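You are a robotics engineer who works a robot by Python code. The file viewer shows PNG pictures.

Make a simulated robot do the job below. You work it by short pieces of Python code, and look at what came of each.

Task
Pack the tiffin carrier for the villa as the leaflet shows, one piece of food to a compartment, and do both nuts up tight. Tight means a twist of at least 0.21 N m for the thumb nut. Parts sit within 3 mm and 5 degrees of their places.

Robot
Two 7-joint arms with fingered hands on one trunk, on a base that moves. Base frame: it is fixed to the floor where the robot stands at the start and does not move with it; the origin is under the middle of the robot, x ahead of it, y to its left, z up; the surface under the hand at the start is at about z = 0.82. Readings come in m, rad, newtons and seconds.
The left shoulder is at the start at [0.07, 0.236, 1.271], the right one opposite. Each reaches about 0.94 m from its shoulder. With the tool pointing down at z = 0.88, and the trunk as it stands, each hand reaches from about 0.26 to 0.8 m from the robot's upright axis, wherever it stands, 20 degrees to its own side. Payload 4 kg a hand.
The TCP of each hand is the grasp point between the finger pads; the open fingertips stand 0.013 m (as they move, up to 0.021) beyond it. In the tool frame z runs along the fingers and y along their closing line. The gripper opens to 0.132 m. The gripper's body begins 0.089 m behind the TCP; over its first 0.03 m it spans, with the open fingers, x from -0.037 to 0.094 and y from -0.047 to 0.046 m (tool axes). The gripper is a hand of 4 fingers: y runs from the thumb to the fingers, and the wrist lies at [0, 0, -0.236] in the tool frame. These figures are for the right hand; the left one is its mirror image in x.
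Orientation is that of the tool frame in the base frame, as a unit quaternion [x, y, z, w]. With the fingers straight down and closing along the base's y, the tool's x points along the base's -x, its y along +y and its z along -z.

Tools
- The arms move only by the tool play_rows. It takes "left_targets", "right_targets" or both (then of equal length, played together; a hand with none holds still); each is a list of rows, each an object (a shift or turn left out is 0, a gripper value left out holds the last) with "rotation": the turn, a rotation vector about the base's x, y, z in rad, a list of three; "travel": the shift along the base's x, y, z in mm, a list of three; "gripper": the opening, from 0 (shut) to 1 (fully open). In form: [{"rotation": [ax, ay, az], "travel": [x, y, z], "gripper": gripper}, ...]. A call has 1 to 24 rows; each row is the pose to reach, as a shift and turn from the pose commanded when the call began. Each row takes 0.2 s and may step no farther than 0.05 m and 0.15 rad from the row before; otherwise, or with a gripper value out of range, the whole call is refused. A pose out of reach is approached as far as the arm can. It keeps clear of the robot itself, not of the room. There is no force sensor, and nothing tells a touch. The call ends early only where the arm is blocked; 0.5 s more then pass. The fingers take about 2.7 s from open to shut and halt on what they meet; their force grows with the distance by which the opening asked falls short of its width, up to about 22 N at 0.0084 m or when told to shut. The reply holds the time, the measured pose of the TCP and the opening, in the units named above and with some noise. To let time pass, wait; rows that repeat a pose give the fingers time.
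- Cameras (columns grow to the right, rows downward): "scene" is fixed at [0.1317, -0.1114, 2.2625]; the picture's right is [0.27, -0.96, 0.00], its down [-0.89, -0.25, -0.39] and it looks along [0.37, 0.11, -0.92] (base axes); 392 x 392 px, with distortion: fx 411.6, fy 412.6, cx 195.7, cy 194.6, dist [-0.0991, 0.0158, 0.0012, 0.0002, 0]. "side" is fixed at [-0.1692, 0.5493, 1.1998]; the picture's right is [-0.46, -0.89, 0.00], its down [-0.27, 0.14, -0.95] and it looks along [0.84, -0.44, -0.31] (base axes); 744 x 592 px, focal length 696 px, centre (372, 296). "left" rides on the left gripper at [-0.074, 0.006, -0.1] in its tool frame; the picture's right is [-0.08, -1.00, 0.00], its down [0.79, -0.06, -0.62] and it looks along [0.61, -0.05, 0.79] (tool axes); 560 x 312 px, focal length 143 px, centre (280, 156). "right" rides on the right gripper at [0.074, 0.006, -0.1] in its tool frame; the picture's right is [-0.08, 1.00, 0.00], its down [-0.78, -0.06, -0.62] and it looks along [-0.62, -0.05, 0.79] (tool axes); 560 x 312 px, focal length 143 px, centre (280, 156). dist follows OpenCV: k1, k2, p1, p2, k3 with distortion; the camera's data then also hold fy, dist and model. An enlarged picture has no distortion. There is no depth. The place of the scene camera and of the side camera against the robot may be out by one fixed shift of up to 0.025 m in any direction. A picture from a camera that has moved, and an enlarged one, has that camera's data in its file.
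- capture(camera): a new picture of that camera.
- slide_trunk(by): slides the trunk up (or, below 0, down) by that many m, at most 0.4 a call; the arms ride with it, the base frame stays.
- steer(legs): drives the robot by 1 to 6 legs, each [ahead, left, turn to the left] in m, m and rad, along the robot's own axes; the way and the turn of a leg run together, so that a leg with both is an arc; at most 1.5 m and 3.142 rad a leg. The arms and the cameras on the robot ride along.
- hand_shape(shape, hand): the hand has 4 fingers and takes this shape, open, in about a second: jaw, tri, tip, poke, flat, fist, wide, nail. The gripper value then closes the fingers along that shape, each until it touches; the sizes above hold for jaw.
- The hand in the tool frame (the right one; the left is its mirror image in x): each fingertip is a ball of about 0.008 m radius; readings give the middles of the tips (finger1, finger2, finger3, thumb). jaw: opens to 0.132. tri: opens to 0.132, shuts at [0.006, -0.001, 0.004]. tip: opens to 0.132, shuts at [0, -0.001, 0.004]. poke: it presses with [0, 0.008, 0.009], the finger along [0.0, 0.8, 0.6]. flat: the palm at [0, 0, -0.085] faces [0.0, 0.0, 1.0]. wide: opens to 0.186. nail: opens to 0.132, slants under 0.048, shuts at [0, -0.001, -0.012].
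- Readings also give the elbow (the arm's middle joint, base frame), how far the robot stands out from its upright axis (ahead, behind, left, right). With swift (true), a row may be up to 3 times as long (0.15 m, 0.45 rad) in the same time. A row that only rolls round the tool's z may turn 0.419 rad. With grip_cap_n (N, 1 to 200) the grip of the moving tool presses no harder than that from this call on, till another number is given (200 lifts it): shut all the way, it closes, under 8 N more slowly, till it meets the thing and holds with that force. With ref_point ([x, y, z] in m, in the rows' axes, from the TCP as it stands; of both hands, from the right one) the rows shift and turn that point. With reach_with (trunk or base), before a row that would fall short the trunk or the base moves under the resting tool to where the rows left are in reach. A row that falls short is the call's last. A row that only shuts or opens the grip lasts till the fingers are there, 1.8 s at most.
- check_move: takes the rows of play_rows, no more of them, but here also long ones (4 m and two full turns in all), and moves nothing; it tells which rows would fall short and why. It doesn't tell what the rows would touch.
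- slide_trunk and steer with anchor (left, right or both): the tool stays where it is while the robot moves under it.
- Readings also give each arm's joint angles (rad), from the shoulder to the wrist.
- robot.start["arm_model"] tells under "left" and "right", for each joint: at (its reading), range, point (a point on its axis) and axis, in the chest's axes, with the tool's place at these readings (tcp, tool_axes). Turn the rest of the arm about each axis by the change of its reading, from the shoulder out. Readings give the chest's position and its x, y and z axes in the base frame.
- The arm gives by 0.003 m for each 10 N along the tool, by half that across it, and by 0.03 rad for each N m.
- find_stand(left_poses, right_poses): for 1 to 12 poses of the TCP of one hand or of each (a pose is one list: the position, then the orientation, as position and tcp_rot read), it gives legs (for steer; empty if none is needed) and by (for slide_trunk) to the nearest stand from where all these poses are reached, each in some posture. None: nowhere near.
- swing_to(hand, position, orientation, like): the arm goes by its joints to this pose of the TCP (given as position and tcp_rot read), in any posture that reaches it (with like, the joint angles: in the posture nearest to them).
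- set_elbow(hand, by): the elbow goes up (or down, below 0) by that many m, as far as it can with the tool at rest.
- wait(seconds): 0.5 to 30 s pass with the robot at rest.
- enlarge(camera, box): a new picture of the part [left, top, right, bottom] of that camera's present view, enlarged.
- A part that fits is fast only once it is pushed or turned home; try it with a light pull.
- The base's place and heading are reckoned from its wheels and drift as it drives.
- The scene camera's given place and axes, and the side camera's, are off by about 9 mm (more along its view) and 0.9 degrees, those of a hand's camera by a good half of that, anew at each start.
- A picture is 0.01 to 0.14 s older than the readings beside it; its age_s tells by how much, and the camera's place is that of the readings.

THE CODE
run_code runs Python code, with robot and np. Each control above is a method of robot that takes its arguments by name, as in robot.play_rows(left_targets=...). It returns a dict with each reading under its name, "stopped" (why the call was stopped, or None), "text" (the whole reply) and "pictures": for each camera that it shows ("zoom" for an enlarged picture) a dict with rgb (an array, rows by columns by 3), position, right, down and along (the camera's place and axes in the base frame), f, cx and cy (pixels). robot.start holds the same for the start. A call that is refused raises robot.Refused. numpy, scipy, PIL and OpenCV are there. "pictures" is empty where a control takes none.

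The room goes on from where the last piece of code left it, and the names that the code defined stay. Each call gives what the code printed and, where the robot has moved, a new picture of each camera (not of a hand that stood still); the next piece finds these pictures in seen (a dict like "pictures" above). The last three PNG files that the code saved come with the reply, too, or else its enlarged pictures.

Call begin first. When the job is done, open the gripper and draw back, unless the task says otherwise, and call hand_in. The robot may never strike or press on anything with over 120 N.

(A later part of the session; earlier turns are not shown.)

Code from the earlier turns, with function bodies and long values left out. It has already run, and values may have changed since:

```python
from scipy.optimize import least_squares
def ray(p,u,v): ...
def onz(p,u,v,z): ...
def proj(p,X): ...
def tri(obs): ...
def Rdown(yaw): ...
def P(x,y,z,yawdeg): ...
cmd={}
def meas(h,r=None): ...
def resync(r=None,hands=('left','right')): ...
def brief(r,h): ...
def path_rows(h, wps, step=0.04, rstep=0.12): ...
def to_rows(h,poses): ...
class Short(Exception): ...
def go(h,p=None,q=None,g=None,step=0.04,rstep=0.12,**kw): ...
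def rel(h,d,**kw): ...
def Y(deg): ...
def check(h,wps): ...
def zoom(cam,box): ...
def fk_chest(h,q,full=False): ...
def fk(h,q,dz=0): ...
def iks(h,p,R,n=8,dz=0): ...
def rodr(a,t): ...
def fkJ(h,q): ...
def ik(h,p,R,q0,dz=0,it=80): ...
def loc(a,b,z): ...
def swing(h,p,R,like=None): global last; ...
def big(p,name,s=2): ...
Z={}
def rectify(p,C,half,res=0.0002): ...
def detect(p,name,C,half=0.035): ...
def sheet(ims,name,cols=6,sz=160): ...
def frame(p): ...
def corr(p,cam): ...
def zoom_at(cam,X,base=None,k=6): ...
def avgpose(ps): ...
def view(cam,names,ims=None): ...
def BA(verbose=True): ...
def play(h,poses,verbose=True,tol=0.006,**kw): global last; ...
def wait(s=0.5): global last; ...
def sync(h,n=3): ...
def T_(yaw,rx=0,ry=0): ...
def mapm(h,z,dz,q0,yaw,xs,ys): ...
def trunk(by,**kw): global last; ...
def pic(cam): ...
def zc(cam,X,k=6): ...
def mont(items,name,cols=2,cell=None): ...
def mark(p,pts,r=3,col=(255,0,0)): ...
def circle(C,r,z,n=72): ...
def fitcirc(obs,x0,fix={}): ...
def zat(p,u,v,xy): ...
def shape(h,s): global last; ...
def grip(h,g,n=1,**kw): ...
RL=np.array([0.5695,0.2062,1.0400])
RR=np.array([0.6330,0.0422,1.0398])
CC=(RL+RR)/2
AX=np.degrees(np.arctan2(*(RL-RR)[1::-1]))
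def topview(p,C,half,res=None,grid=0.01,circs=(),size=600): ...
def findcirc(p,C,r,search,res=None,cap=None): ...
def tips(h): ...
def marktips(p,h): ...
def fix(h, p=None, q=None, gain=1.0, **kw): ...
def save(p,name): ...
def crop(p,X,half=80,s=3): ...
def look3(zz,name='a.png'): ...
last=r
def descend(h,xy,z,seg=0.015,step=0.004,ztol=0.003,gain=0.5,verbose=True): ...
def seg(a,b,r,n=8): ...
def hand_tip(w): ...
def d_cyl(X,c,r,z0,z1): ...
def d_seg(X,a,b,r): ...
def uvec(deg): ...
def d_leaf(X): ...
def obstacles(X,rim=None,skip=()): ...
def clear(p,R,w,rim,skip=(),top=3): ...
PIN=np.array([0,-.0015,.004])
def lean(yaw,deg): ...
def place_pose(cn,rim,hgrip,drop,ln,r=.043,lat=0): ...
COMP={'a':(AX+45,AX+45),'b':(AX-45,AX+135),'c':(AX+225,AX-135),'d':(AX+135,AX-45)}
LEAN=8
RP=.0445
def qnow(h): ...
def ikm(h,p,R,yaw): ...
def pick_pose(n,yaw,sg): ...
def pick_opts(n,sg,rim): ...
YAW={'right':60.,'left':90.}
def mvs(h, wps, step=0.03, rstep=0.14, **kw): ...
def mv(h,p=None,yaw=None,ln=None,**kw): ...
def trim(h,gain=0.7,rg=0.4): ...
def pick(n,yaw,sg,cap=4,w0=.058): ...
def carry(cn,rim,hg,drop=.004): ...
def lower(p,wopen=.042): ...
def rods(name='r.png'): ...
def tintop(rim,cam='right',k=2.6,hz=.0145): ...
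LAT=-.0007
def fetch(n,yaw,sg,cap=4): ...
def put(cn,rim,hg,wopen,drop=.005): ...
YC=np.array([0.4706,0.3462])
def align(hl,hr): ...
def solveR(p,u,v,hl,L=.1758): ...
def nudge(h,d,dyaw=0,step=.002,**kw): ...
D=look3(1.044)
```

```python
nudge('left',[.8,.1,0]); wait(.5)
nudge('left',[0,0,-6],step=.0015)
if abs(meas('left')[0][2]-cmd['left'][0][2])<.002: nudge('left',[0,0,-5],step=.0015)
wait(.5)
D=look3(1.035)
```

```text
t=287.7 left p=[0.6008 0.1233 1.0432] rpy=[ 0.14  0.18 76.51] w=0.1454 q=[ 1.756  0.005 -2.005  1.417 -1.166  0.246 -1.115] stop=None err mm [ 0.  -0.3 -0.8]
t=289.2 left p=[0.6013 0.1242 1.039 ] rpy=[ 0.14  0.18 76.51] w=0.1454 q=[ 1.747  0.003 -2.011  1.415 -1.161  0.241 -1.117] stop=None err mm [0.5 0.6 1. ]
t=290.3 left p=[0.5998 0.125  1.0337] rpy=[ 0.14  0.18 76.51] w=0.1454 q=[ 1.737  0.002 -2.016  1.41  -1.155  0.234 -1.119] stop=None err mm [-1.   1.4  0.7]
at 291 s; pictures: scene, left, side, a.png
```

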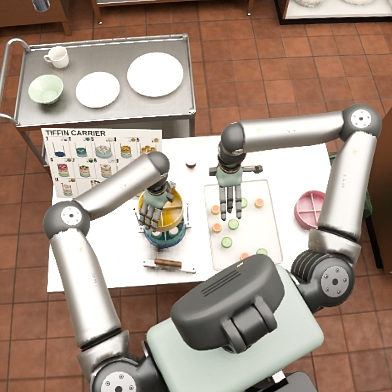

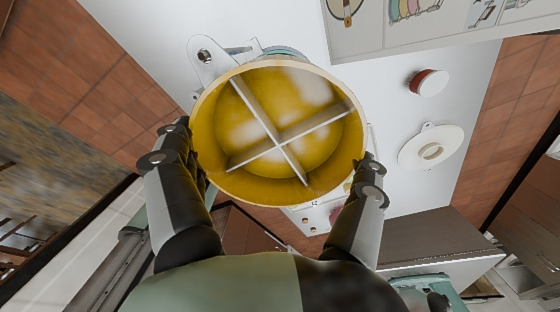

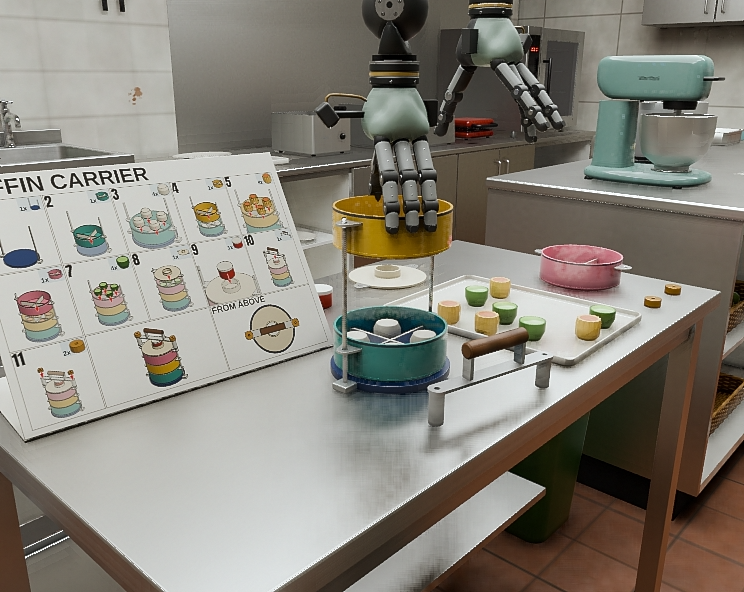

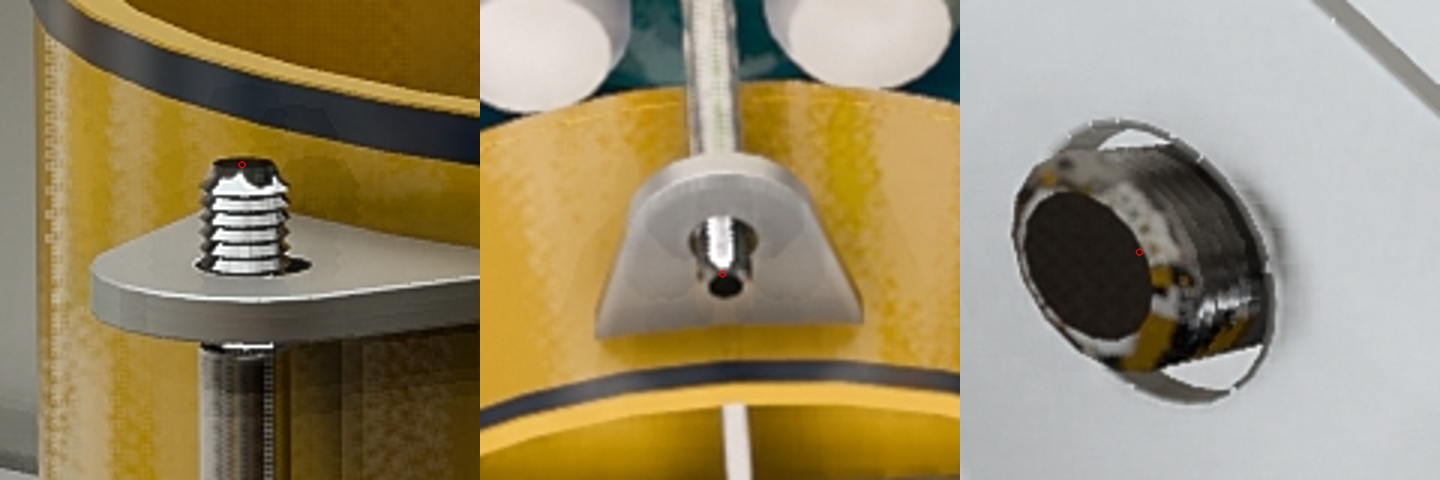

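```python
nudge('left',[.5,.3,0]); wait(.5)
ok=True
for i in range(3):
    nudge('left',[0,0,-3],step=.0012)
    if meas('left')[0][2]-cmd['left'][0][2]>.002: ok=False; break
D=look3(1.026)
```

```text
t=291.1 left p=[0.5997 0.125  1.0338] rpy=[ 0.14  0.18 76.51] w=0.1454 q=[ 1.737  0.002 -2.016  1.41  -1.155  0.234 -1.119] stop=None err mm [-1.6  1.1  0.8]
t=292.5 left p=[0.5986 0.124  1.0302] rpy=[ 0.14  0.18 76.51] w=0.1454 q=[ 1.731  0.    -2.018  1.407 -1.152  0.23  -1.119] stop=None err mm [-2.7  0.1  0.2]
t=293.6 left p=[0.6022 0.1238 1.0275] rpy=[ 0.14  0.18 76.51] w=0.1465 q=[ 1.724 -0.003 -2.023  1.4   -1.148  0.227 -1.122] stop=None err mm [ 0.9 -0.1  0.5]
t=294.3 left p=[0.6002 0.1251 1.0243] rpy=[ 0.14  0.18 76.51] w=0.1465 q=[ 1.721 -0.003 -2.025  1.4   -1.145  0.223 -1.122] stop=None err mm [-1.1  1.2  0.3]
at 294 s; pictures: scene, left, side, a.png
```

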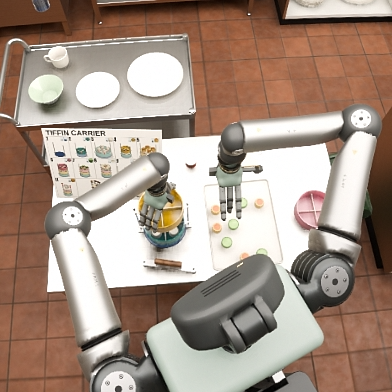

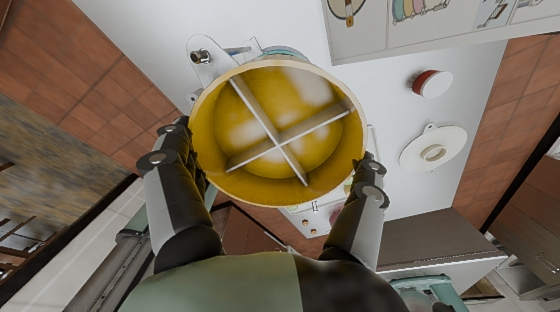

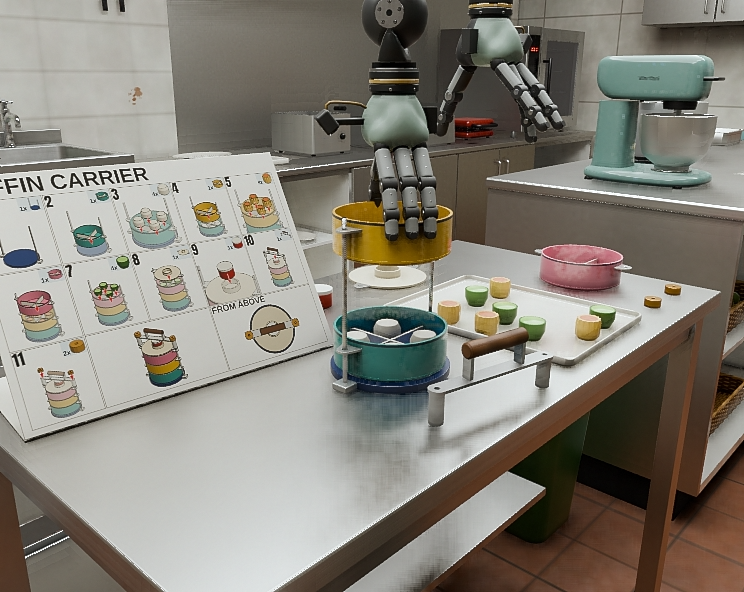

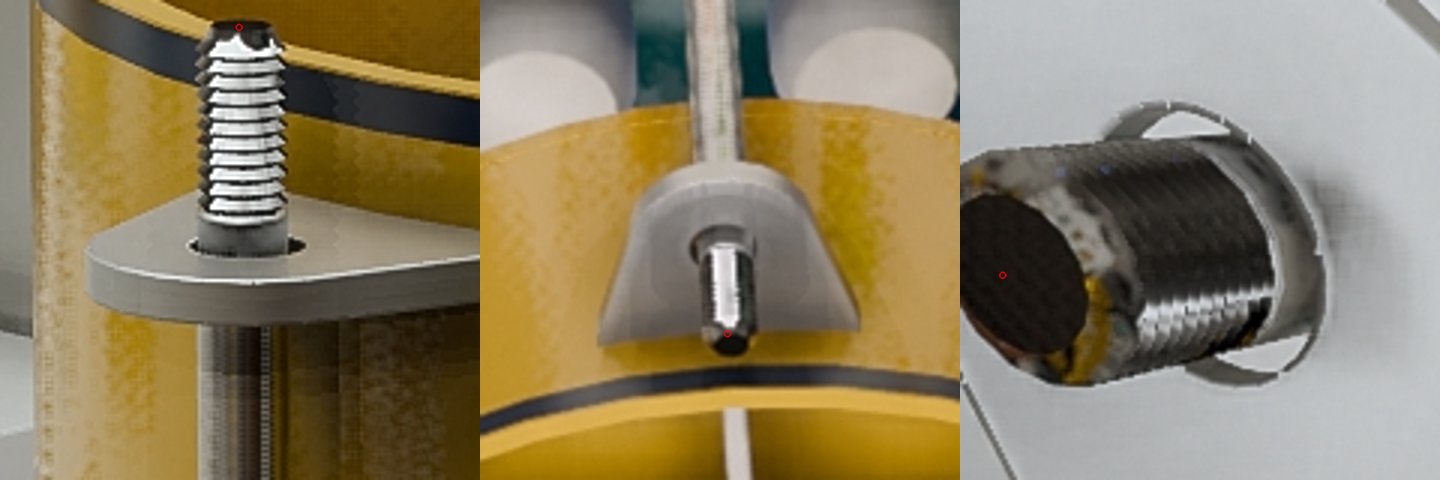

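```python
XY=(0.6004,0.1245)
ok=descend('left',XY,0.932,gain=.25)
D=look3(0.934)
ok=ok and descend('left',XY,0.918,seg=0.003,step=0.0015,ztol=0.002,gain=.15)
save(zc('side',[CC[0],CC[1],.885],4.5),'b.png')
```

```text
[0.6005 0.1248 1.0081] zerr -0.9 w 0.1465
[0.6006 0.125  0.9944] zerr 0.4 w 0.1464
[0.6002 0.124  0.9792] zerr 0.2 w 0.1464
[0.6001 0.1249 0.964 ] zerr -0.0 w 0.1464
[0.5994 0.1244 0.9501] zerr 1.1 w 0.1455
[0.5999 0.1251 0.9338] zerr -0.2 w 0.1455
[0.6012 0.1242 0.9325] zerr 0.5 w 0.1455
[0.5995 0.1231 0.9291] zerr 0.1 w 0.1455
[0.6018 0.1253 0.9257] zerr -0.3 w 0.1455
[0.5997 0.1243 0.9228] zerr -0.2 w 0.1455
[0.5998 0.1243 0.9223] zerr 2.3 w 0.1455
blocked
at 305 s; pictures: scene, left, side, a.png, b.png
```

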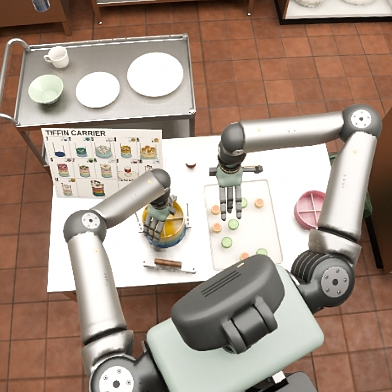

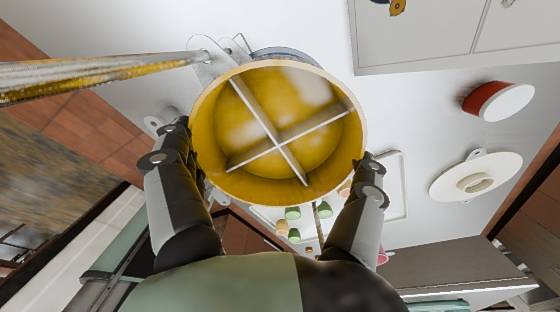

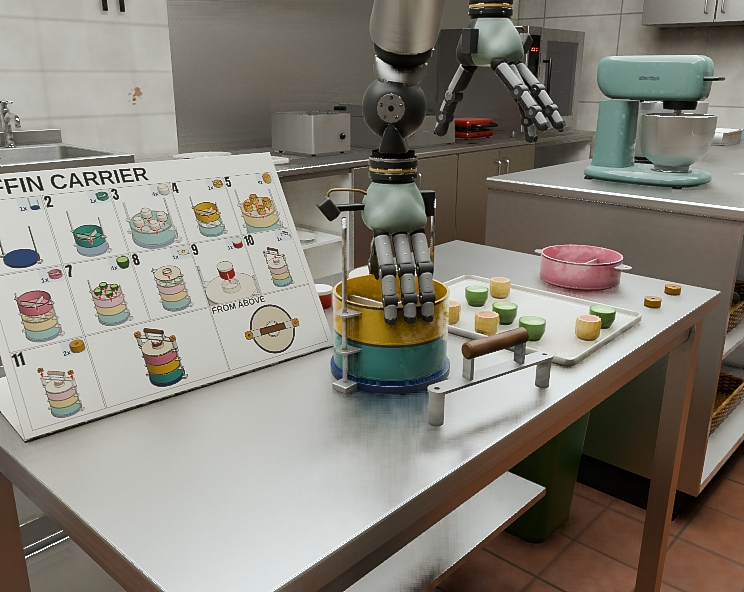

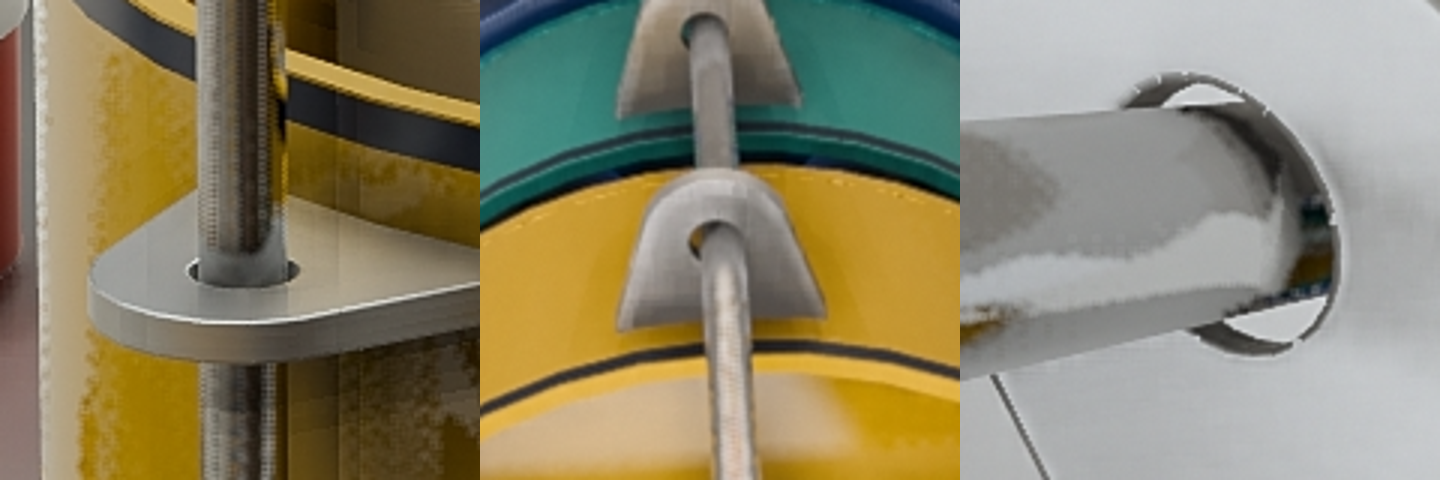

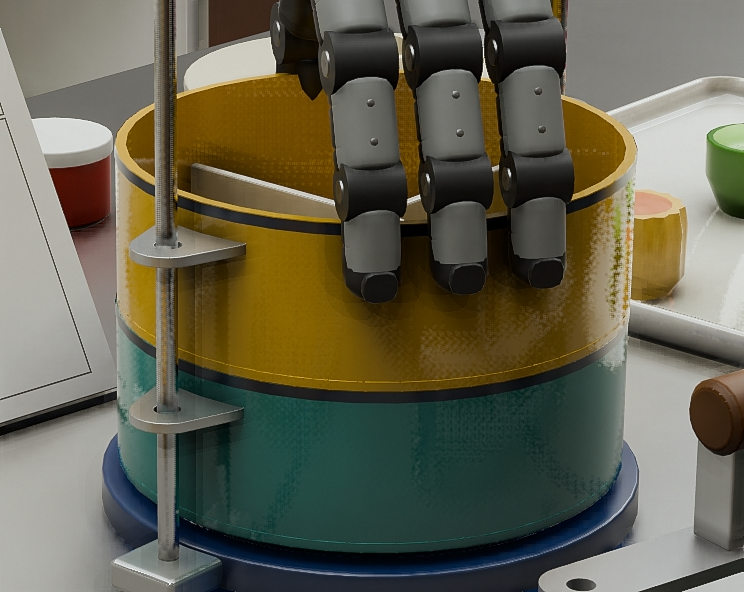

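```python
nudge('left',[0,0,2])
grip('left',0.91,2); print(last['left_grip_width'])
mvs('left',[([CC[0],CC[1],1.10],None,None),([.40,.44,1.15],90,None)],step=.03)
ps=zc('side',[CC[0],CC[1],.9],4.5)
rods('b.png')
save(mark(ps,np.r_[circle(CC,.075,.9335),circle(CC,.075,.8845)],1.2),'a.png')
for n in ['O1','O2','O3','O4']:
    for sg in(1,-1): print(n,sg,[o for o in pick_opts(n,sg,.9335) if o[1]>9])
```

```text
t=305.8 left p=[0.5998 0.1243 0.9227] rpy=[ 0.09 -0.07 76.6 ] w=0.1437 q=[ 1.534 -0.068 -2.129  1.23  -1.03   0.14  -1.19 ] stop=None err mm [-1.8  0.7  0.7]
0.1702
t=312.2 left p=[0.3993 0.4404 1.1507] rpy=[ 0.08  0.24 89.68] w=0.1703 q=[ 2.044  0.71  -2.185  1.473 -1.314  0.379 -1.607] stop=None err mm [-0.7  0.4  0.7]
O1 1 [(-30, 17.5, 'G2', 0.47), (-20, 19.1, 'G2', 0.45), (-10, 22.7, 'G2', 0.44), (0, 25.5, 'wall', 0.43), (10, 15.4, 'wall', 0.41), (20, 10.9, 'wall', 0.4), (70, 16.3, 'RR', 0.35), (80, 10.7, 'O2', 0.34)]
O1 -1 [(-30, 11.7, 'RR', 0.34), (-20, 17.6, 'G2', 0.36), (-10, 19.6, 'G2', 0.37), (0, 22.0, 'wall', 0.39), (10, 12.9, 'wall', 0.4), (40, 11.5, 'wall', 0.46), (70, 14.3, 'O2', 0.5), (240, 10.3, 'G1', 0.37)]
O2 1 [(70, 14.9, 'G2', 0.35), (80, 10.0, 'O1', 0.34), (170, 9.3, 'G3', 0.35)]
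O2 -1 [(70, 13.2, 'G2', 0.48), (80, 13.5, 'O1', 0.49)]
O3 1 [(60, 9.8, 'G4', 0.26), (70, 16.0, 'G4', 0.25), (80, 22.5, 'G4', 0.25), (90, 28.9, 'G4', 0.24), (100, 35.2, 'G4', 0.23), (110, 30.1, 'G3', 0.21), (120, 23.8, 'G3', 0.2), (130, 18.9, 'G3', 0.19), (140, 15.6, 'G3', 0.17), (150, 14.5, 'G3', 0.16), (160, 15.7, 'G3', 0.15), (170, 10.9, 'G4', 0.13)]
O3 -1 [(70, 14.2, 'G4', 0.11), (80, 21.2, 'G4', 0.12), (90, 28.1, 'G4', 0.12), (100, 34.8, 'G4', 0.13), (110, 34.3, 'G3', 0.15), (120, 28.2, 'G3', 0.16), (130, 22.6, 'G3', 0.17), (140, 18.1, 'G3', 0.19), (150, 15.3, 'G3', 0.2), (160, 14.6, 'G3', 0.22), (240, 9.3, 'G4', 0.26)]
O4 1 [(-30, 19.2, 'G1', 0.44), (-20, 12.3, 'G1', 0.43), (90, 23.2, 'G2', 0.31), (100, 40.7, 'G2', 0.31), (110, 43.9, 'G1', 0.32), (120, 37.7, 'G1', 0.32), (130, 31.0, 'G1', 0.33), (140, 24.1, 'G1', 0.35), (150, 17.2, 'G1', 0.36), (160, 10.5, 'G1', 0.38), (230, 12.0, 'G1', 0.25), (240, 18.2, 'G1', 0.1)]
O4 -1 [(-30, 17.3, 'G1', 0.36), (-20, 9.5, 'G1', 0.38), (80, 14.3, 'G2', 0.54), (90, 29.1, 'G2', 0.54), (100, 43.7, 'G1', 0.53), (110, 44.1, 'G1', 0.52), (120, 38.1, 'G1', 0.5), (130, 31.9, 'G1', 0.48), (140, 25.4, 'G1', 0.46), (150, 18.9, 'G1', 0.44), (160, 12.7, 'G1', 0.42), (230, 9.7, 'G1', 0.32), (240, 16.3, 'G1', 0.19)]
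at 312 s; pictures: scene, left, side, b.png, a.png
```

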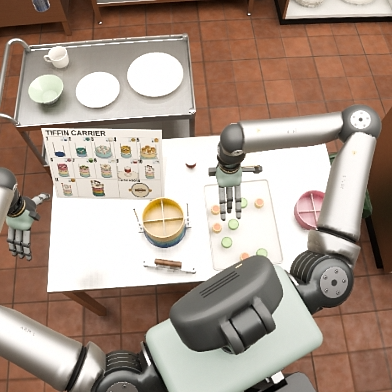

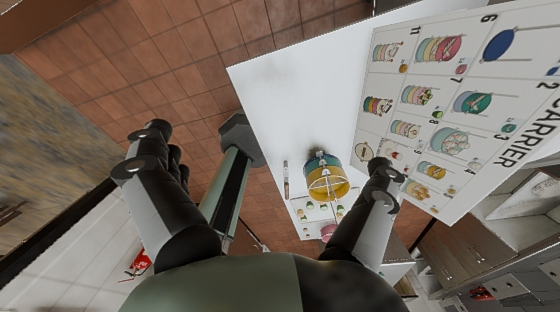

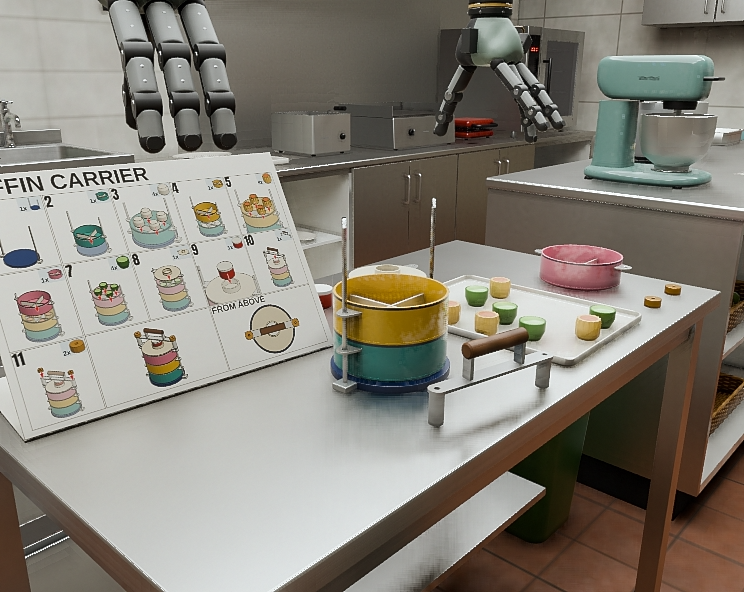

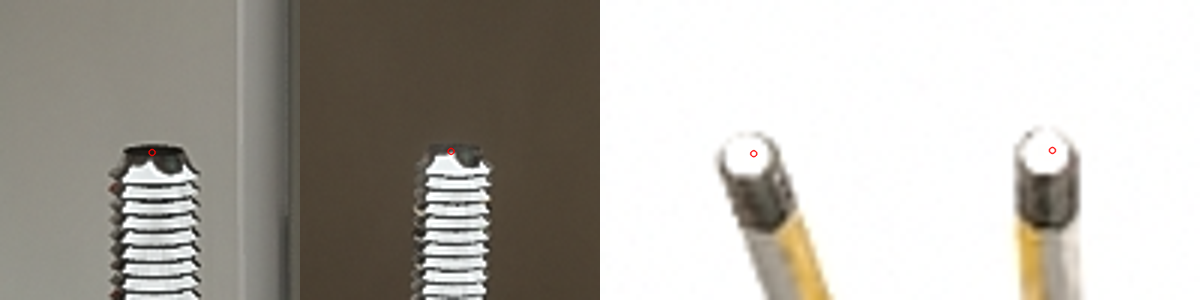

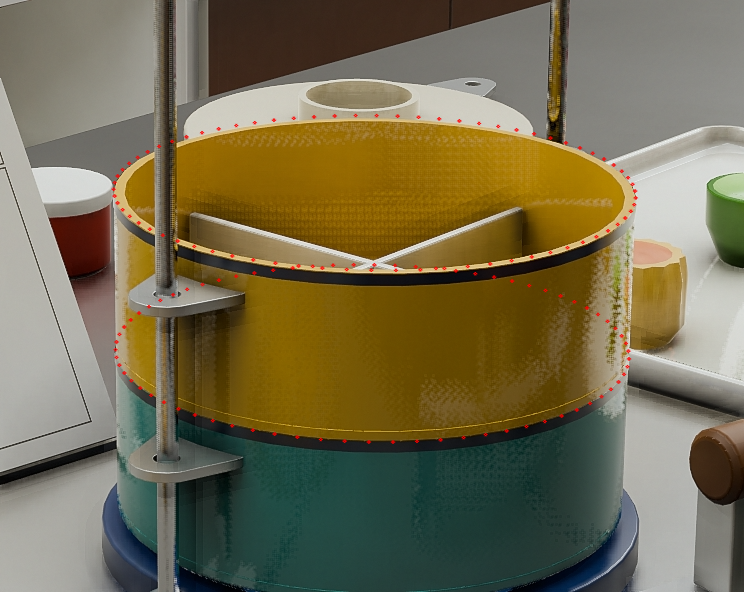

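```python
_play=play
GUARD=[True]
def play(h,poses,**kw):
    if GUARD[0] and h=='right' and last['right_shape']=='tip':
        S_=np.vstack(hand_tip(min(last['right_grip_width'],.06)))
        for p,R,g in poses:
            X=p+R.apply(S_[:,:3])
            m=min((d_cyl(X,RL,.003,.82,1.04)-S_[:,3]).min(),(d_cyl(X,RR,.003,.82,1.04)-S_[:,3]).min(),(d_leaf(X)-S_[:,3]).min())
            assert m>.005,('too near',m,p)
    return _play(h,poses,**kw)
RIM=.9325
grip('right',.058/.132)
b0=fetch('O1',-5,-1)
a,b,d=put('c',RIM,.021,.041)
b1=fetch('O2',72,1)
a2,b2,d2=put('d',RIM,.021,.041)
mont([b0,b,d,b1,b2,d2],'a.png',3)
```

```text
t=323.0 right p=[ 0.7087 -0.042   0.849 ] rpy=[ 0.12 -7.68 -5.18] w=0.058 q=[ 1.428  0.565 -2.178  1.618 -0.929 -0.283  1.869] stop=None err mm [-1.2 -0.2 -1. ]
held 0.0326 [-0.0001, 0.0228, 0.0054] [-0.0001, -0.0271, 0.003]
t=332.1 right p=[0.6408 0.1073 0.9578] rpy=[ -0.32  -8.03 -23.45] w=0.0324 q=[ 1.676  0.122 -2.189  1.468 -1.089  0.077  2.492] stop=None err mm [-1.   0.1 -0.7]
t=334.5 right p=[0.6419 0.1076 0.9182] rpy=[  0.3   -8.03 -23.97] w=0.0324 q=[ 1.592  0.101 -2.211  1.393 -1.049  0.03   2.471] stop=None err mm [0.1 0.4 0.2]
w 0.0324 -> 0.0415 [0.0, 0.0282, 0.0036] [0.0007, -0.0307, 0.0027]
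t=347.7 right p=[ 0.6409 -0.0627  0.8494] rpy=[-0.03  7.96 71.97] w=0.0571 q=[ 1.431  0.508 -2.187  1.653 -1.009 -0.098  0.616] stop=None err mm [ 0.4  1.5 -0.6]
held 0.0328 [0.0003, 0.0234, 0.0043] [0.0007, -0.0265, 0.0025]
t=357.8 right p=[0.5835 0.0845 0.9595] rpy=[-0.14  7.76 66.19] w=0.0317 q=[ 1.644  0.15  -2.126  1.517 -1.112  0.206  0.939] stop=None err mm [0.7 0.2 1. ]
t=360.1 right p=[0.5829 0.0838 0.9194] rpy=[ 0.54  8.15 66.46] w=0.0317 q=[ 1.562  0.126 -2.157  1.433 -1.068  0.182  0.894] stop=None err mm [ 0.1 -0.5  1.4]
w 0.0317 -> 0.0393 [0.0004, 0.0273, 0.005] [-0.0002, -0.0299, 0.004]
at 365 s; pictures: scene, right, side, a.png
```

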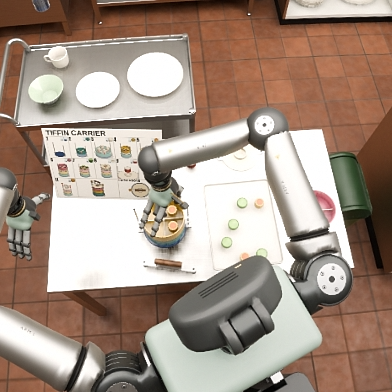

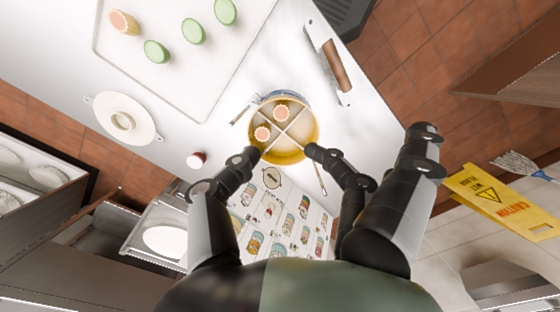

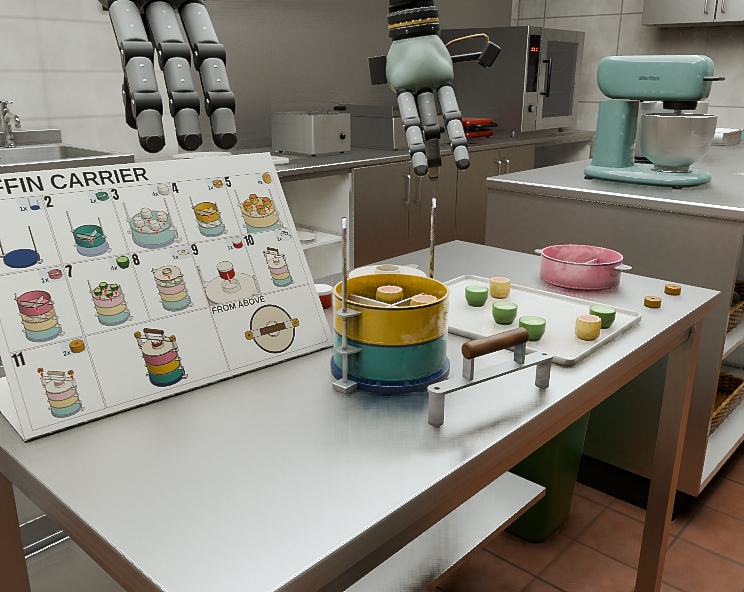

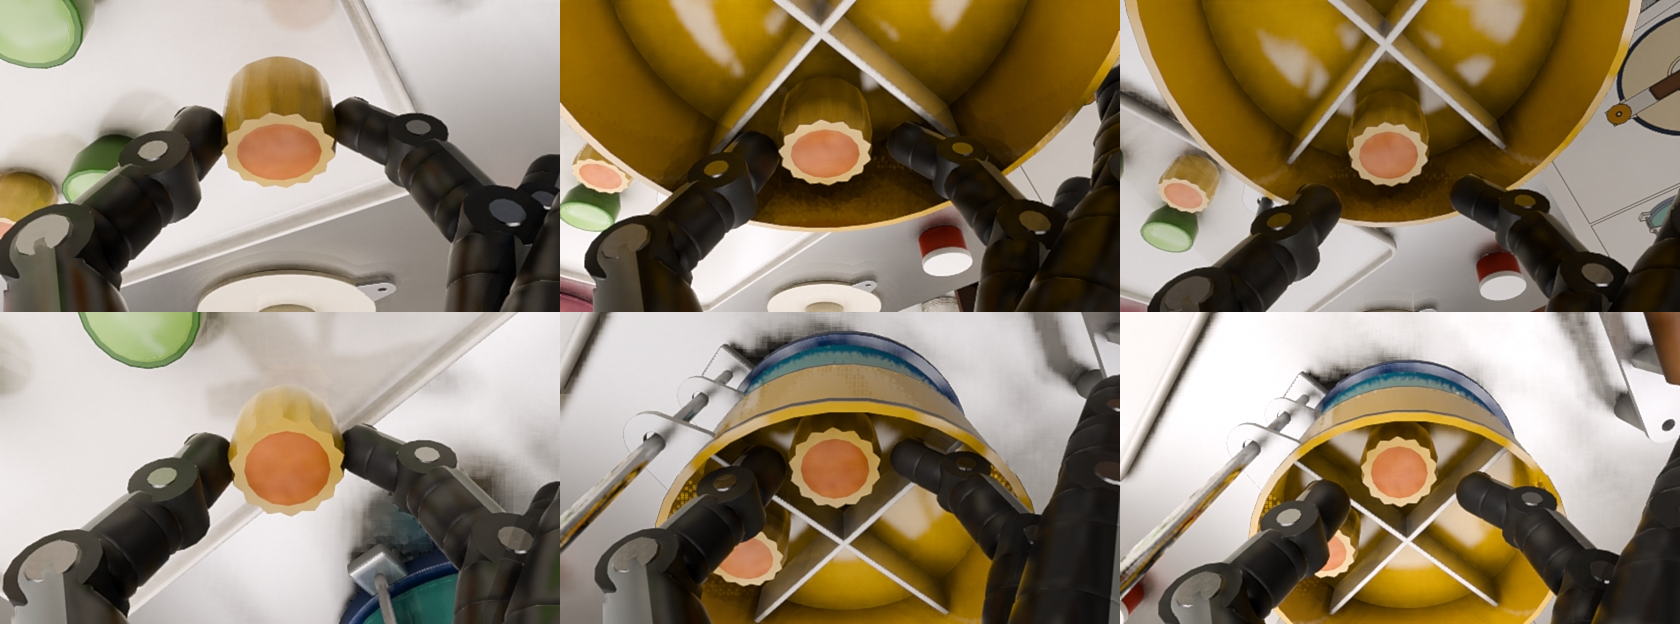

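```python
b0=fetch('O4',115,-1)
a,b,d=put('a',RIM,.021,.041)
b1=fetch('O3',95,1)
a2,b2,d2=put('b',RIM,.021,.041)
mont([b0,b,d,b1,b2,d2],'a.png',3)
mv('right',[CC[0],CC[1]-.06,1.09],250,0)
save(tintop(RIM,k=2.2,hz=.0135),'b.png')
```

```text
t=373.0 right p=[ 0.7789 -0.1986  0.8506] rpy=[  0.26  -7.86 114.86] w=0.0571 q=[ 1.382  1.103 -2.122  1.63  -0.756 -0.028 -0.773] stop=None err mm [ 0.9 -0.7  0.6]
held 0.031 [0.0002, 0.0232, 0.0049] [-0.0004, -0.0259, 0.0045]
t=384.6 right p=[0.5603 0.1403 0.9599] rpy=[ -0.02  -7.74 156.28] w=0.0311 q=[ 1.587  0.19  -2.004  1.503 -1.035  0.124 -0.667] stop=None err mm [-0.4 -0.9  1.4]
t=387.0 right p=[0.5597 0.1417 0.9178] rpy=[  0.1   -7.72 156.27] w=0.0311 q=[ 1.511  0.161 -2.04   1.422 -0.984  0.094 -0.709] stop=None err mm [-1.   0.5 -0.2]
w 0.0311 -> 0.0391 [0.0002, 0.0276, 0.0051] [-0.0005, -0.0295, 0.0042]
t=399.9 right p=[ 0.557  -0.1872  0.8499] rpy=[ 0.28  8.18 95.06] w=0.056 q=[ 1.314  0.721 -2.194  2.086 -1.077 -0.485  0.394] stop=None err mm [-0.3  1.  -0.1]
held 0.0322 [-0.0001, 0.0241, 0.0052] [0.0002, -0.0253, 0.003]
t=413.7 right p=[0.6197 0.1648 0.9581] rpy=[   0.03    8.05 -114.05] w=0.0298 q=[ 1.726  0.103 -2.248  1.487 -0.843  0.084 -2.15 ] stop=None err mm [-0.   0.7 -0.4]
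t=416.1 right p=[0.6188 0.1646 0.9186] rpy=[   0.03    7.79 -113.64] w=0.0298 q=[ 1.646  0.073 -2.281  1.408 -0.799  0.063 -2.185] stop=None err mm [-0.9  0.5  0.6]
w 0.0298 -> 0.043 [0.0006, 0.0287, 0.0052] [0.0004, -0.0298, 0.0031]
t=422.1 right p=[0.6005 0.065  1.0901] rpy=[  -0.03    0.16 -110.2 ] w=0.0415 q=[ 1.969  0.351 -2.066  1.873 -1.122  0.25  -2.14 ] stop=None err mm [-0.8  0.8  0.1]
at 422 s; pictures: scene, right, side, a.png, b.png
```

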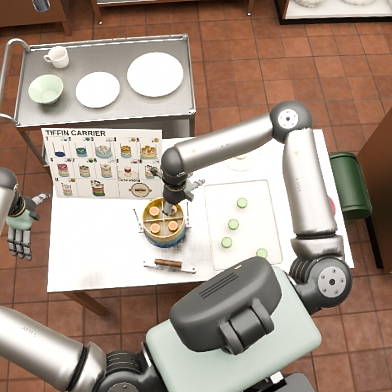

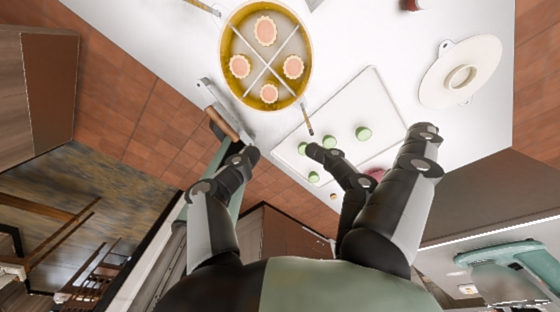

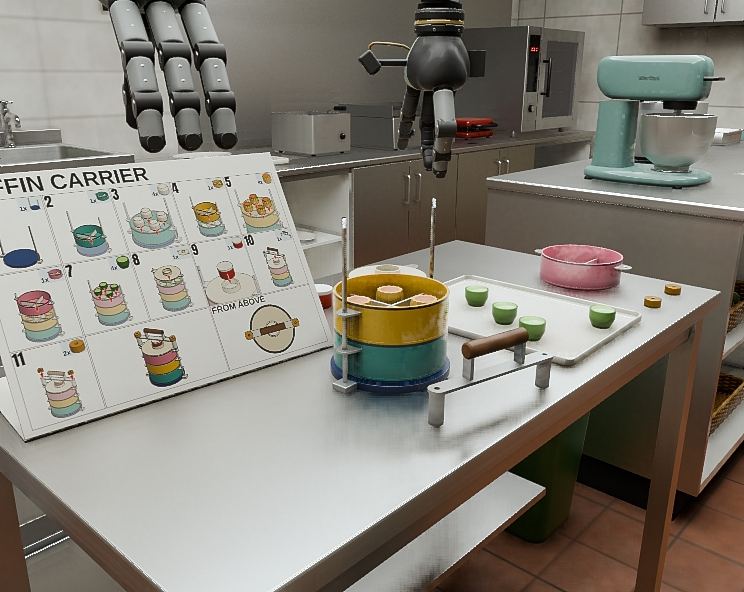

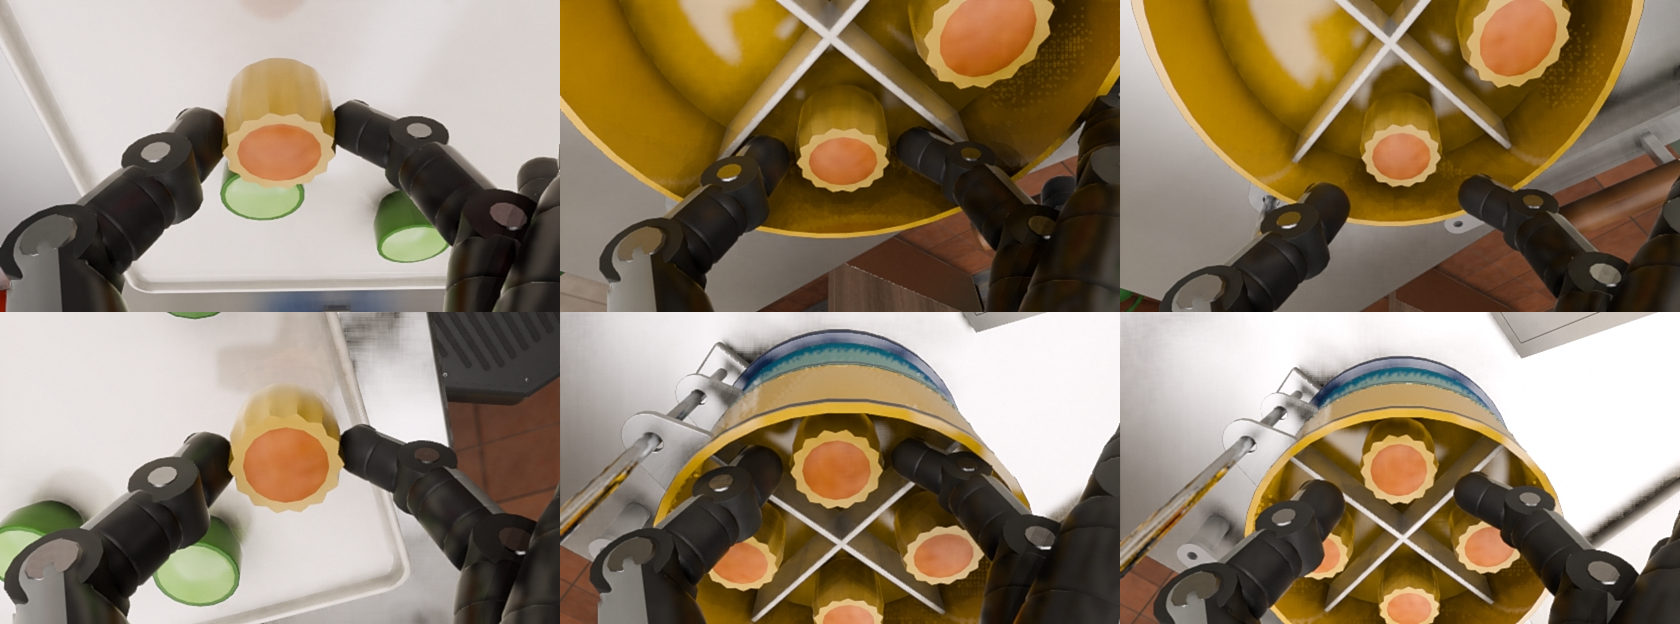

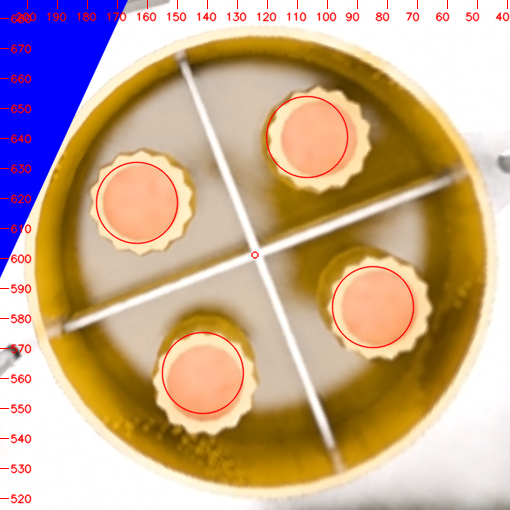

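```python
def marks(rim,hz): return {cn:np.r_[CC[:2],rim-hz]+uvec(COMP[cn][0])*.043 for cn in COMP}
M=marks(RIM,.0135)
pr={cn:zc('right',M[cn],4) for cn in M}
mvs('right',[([.72,-.08,1.09],150,None),([.76,-.2,1.0],60,None)])
for cn in M:
    ps=zc('scene',M[cn]); d1,_=detect(pr[cn],'O',M[cn],.025); d2,_=detect(ps,'O',M[cn],.025)
    if d1 and d2: X,e=tri([(pr[cn],*d1[0]),(ps,*d2[0])]); print(cn,np.round((X-M[cn])*1000,1),np.round(np.array(e)*1000,1))
    for p_,d_ in((pr[cn],d1),(ps,d2)):
        if d_: print('    ',cn,np.round((onz(p_,*d_[0],M[cn][2])-M[cn])*1000,1))
save(tintop(RIM,'scene',5,.0135),'a.png')
```

```text
t=428.6 right p=[ 0.7604 -0.2     1.0007] rpy=[ 0.21  0.14 60.  ] w=0.0415 q=[ 1.817  1.194 -2.143  1.984 -1.22  -0.051  0.443] stop=None err mm [0.4 0.  0.7]
     a [-2.8  0.1  0. ]
b [ 0.1 -1.2  1.9] [0.3 0.3]
     b [ 0.1 -1.3  0. ]
     b [ 0.7 -0.6  0. ]
c [-0.8 -3.6  2.6] [0. 0.]
     c [-0.7 -4.   0. ]
     c [ 0.2 -3.2  0. ]
d [-0.  -1.7  1.7] [0.2 0.2]
     d [-0.2 -2.2  0. ]
     d [ 0.4 -1.3  0. ]
at 429 s; pictures: scene, right, side, a.png
```

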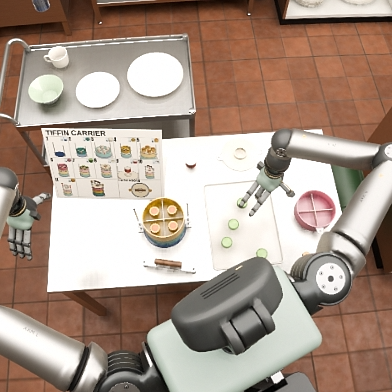

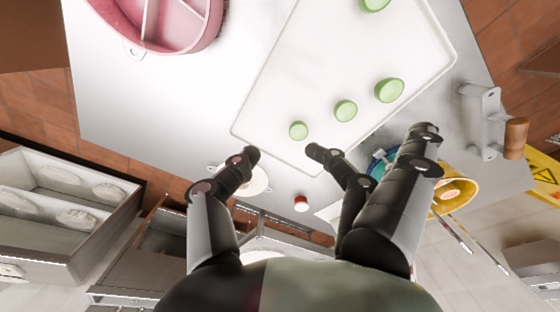

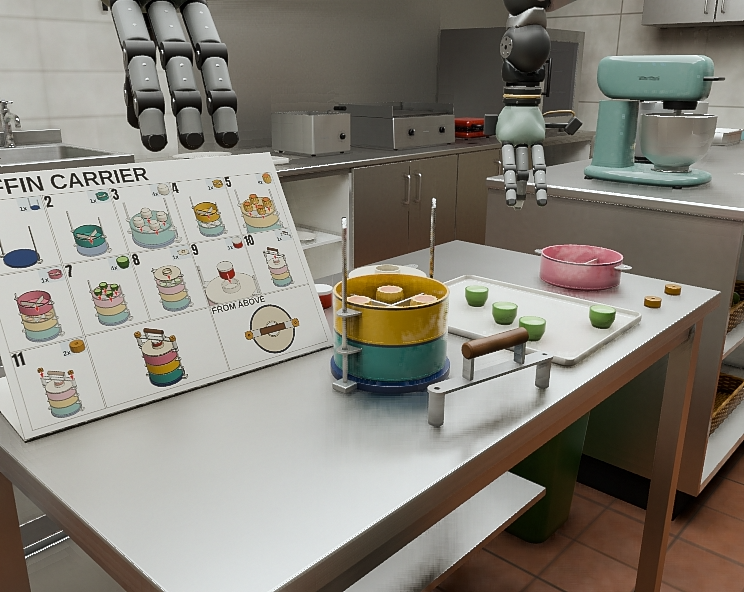

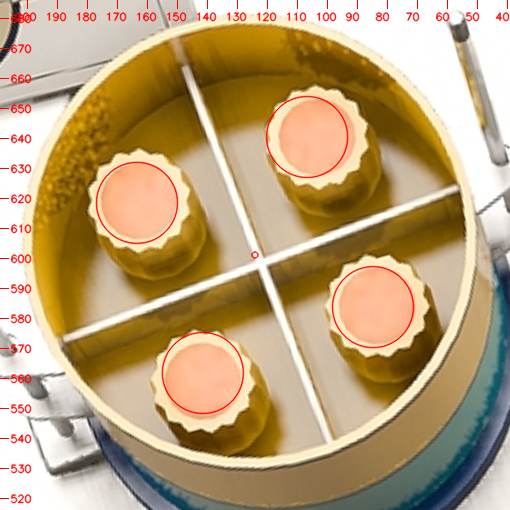

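```python
def recentre(cn,rim,cur,tgt,hg,wopen,wmin=.027):
    h='right'; _,R,sg,yaw=place_pose(cn,rim,hg,0,LEAN,RP,LAT)
    p=np.r_[cur[:2],rim-.0445+hg]-R.apply(PIN)
    print('clear',clear(p,R,wopen,rim))
    grip(h,wopen/.132)
    mv(h,np.r_[p[:2],1.09],yaw,sg*LEAN,verbose=False)
    trim(h); mv(h,np.r_[p[:2],rim+.02],verbose=False,step=.02)
    trim(h,.5); mv(h,p+[0,0,.015],verbose=False,step=.01)
    trim(h,.5); mv(h,p,step=.004,tol=.004)
    grip(h,.2,3,grip_cap_n=4); print('held',last['right_grip_width']); assert last['right_grip_width']>wmin
    d=np.r_[(tgt-cur)[:2],0]
    mv(h,p+[0,0,.002],verbose=False); mv(h,p+d+[0,0,.002],verbose=False); mv(h,p+d+[0,0,.0005],verbose=False)
    grip(h,wopen/.132,2)
    rel(h,[0,0,.032],step=.008,verbose=False); mv(h,np.r_[p[:2],1.09],verbose=False)
mv('right',[.72,-.09,1.09],0,0)
recentre('c',RIM,M['c']+[-.0005,-.0034,0],M['c']+[0,-.0003,0],.027,.042)
recentre('a',RIM,M['a']+[-.0027,.0002,0],M['a']+[0,-.0003,0],.027,.042)
mvs('right',[([.72,-.08,1.09],100,0),([.76,-.2,1.0],60,None)])
save(tintop(RIM,'scene',5,.0115),'a.png')
```

```text
t=430.7 right p=[ 0.7199 -0.0889  1.0899] rpy=[-0.11  0.    0.11] w=0.0415 q=[ 1.974  0.888 -2.07   2.011 -1.302  0.148  1.812] stop=None err mm [-0.1  1.1 -0.1]
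clear [(0.7, 'div90'), (3.4, 'wall'), (3.8, 'div0')]
t=437.9 right p=[0.6407 0.1044 0.9181] rpy=[ -0.02  -8.21 -23.95] w=0.0415 q=[ 1.62   0.101 -2.225  1.422 -1.044  0.049  2.491] stop=None err mm [ 0.5 -0.6 -0.9]
held 0.0305
clear [(-0.1, 'wall'), (2.3, 'div0'), (4.1, 'div90')]
t=454.5 right p=[0.5588 0.1401 0.9189] rpy=[  0.1   -8.3  156.38] w=0.0423 q=[ 1.642  0.094 -2.257  1.477 -0.775  0.209 -0.574] stop=None err mm [-0.3 -0.1 -0.1]
held 0.0309
t=465.6 right p=[ 0.7599 -0.2007  1.0007] rpy=[ 0.2  -0.11 59.9 ] w=0.0416 q=[ 1.841  1.185 -2.199  1.979 -1.182 -0.052  0.442] stop=None err mm [-0.1 -0.7  0.7]
at 466 s; pictures: scene, side, a.png
```

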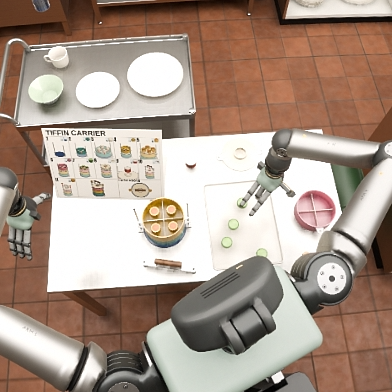

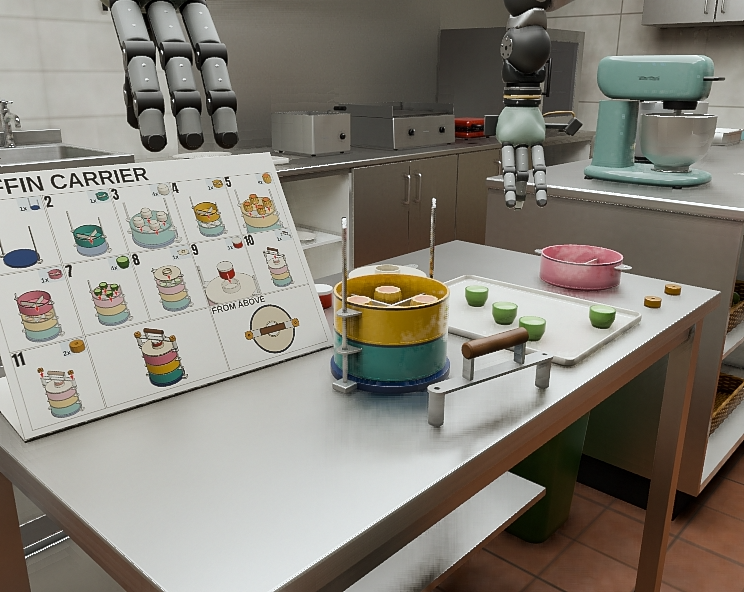

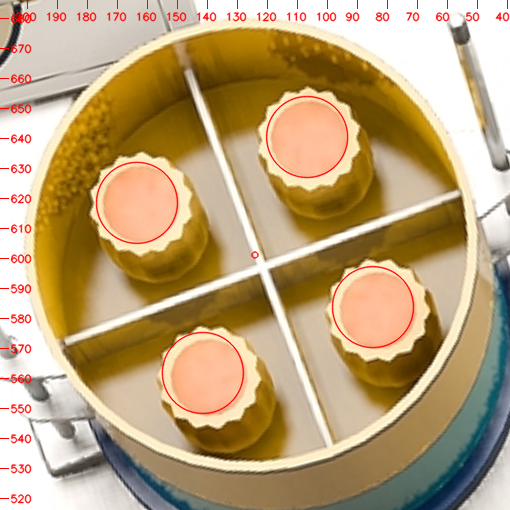

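```python
s3=corr(Z['s3'],'scene'); a=onz(s3,487/2,449/2,.8638); b=onz(s3,401/2,30/2,.8638); PC=((a+b)/2)[:2]; th=np.degrees(np.arctan2(*(b-a)[1::-1])); print(PC,th,np.linalg.norm(a-b))
for yw in (th-35,th+145): print(yw,[ikm('right',[*PC,z],Y(yw),yw) for z in(.86,.94)])
shape('right','wide'); grip('right',.93)
yw=th-35
mv('right',[.80,-.25,.95],yw)
mv('right',[*PC,.93],yw)
trim('right'); mv('right',[*PC,.915],yw)
p=zc('right',[*PC,.86],1.8)
pred=[np.r_[PC,.8638]+uvec(th)*s*.088 for s in(1,-1)]
save(topview(p,[*PC,.8725],.1,size=700,circs=[(np.r_[PC,0],.075),(np.r_[PC,0],.072)]),'a.png')
mont([topview(zc('right',c_,5),c_,.015,size=300,circs=[(c_,.0039)]) for c_ in pred],'b.png')
```

```text
[ 0.8029 -0.4065] 19.082823298592274 0.17584573442992704
-15.917176701407726 [(np.float64(0.52), array([ 1.2758,  1.4802, -2.041 ,  1.6279, -0.8086, -0.0656,  1.1398])), (np.float64(0.38), array([ 1.5346,  1.6292, -2.0244,  1.7719, -1.089 , -0.0918,  1.1313]))]
164.08282329859227 [(np.float64(0.52), array([ 1.2764,  1.4802, -2.0417,  1.628 , -0.8085, -0.0656, -2.0017])), (np.float64(0.38), array([ 1.5343,  1.6293, -2.0241,  1.772 , -1.089 , -0.0918, -2.0103]))]
t=470.7 right p=[ 0.7995 -0.2514  0.9502] rpy=[  0.03  -0.23 -15.98] w=0.1742 q=[ 1.63   1.276 -2.087  1.815 -1.117 -0.098  1.527] stop=None err mm [-0.5 -1.4  0.2]
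t=472.5 right p=[ 0.8018 -0.4069  0.9305] rpy=[ -0.1   -0.13 -15.87] w=0.1742 q=[ 1.571  1.628 -2.084  1.772 -1.063 -0.103  1.129] stop=None err mm [-1.1 -0.4  0.5]
t=473.1 right p=[ 0.8035 -0.4065  0.9147] rpy=[ -0.23  -0.03 -15.87] w=0.1742 q=[ 1.539  1.597 -2.108  1.742 -1.007 -0.096  1.129] stop=None err mm [ 0.6  0.  -0.3]
at 473 s; pictures: scene, right, side, a.png, b.png
```

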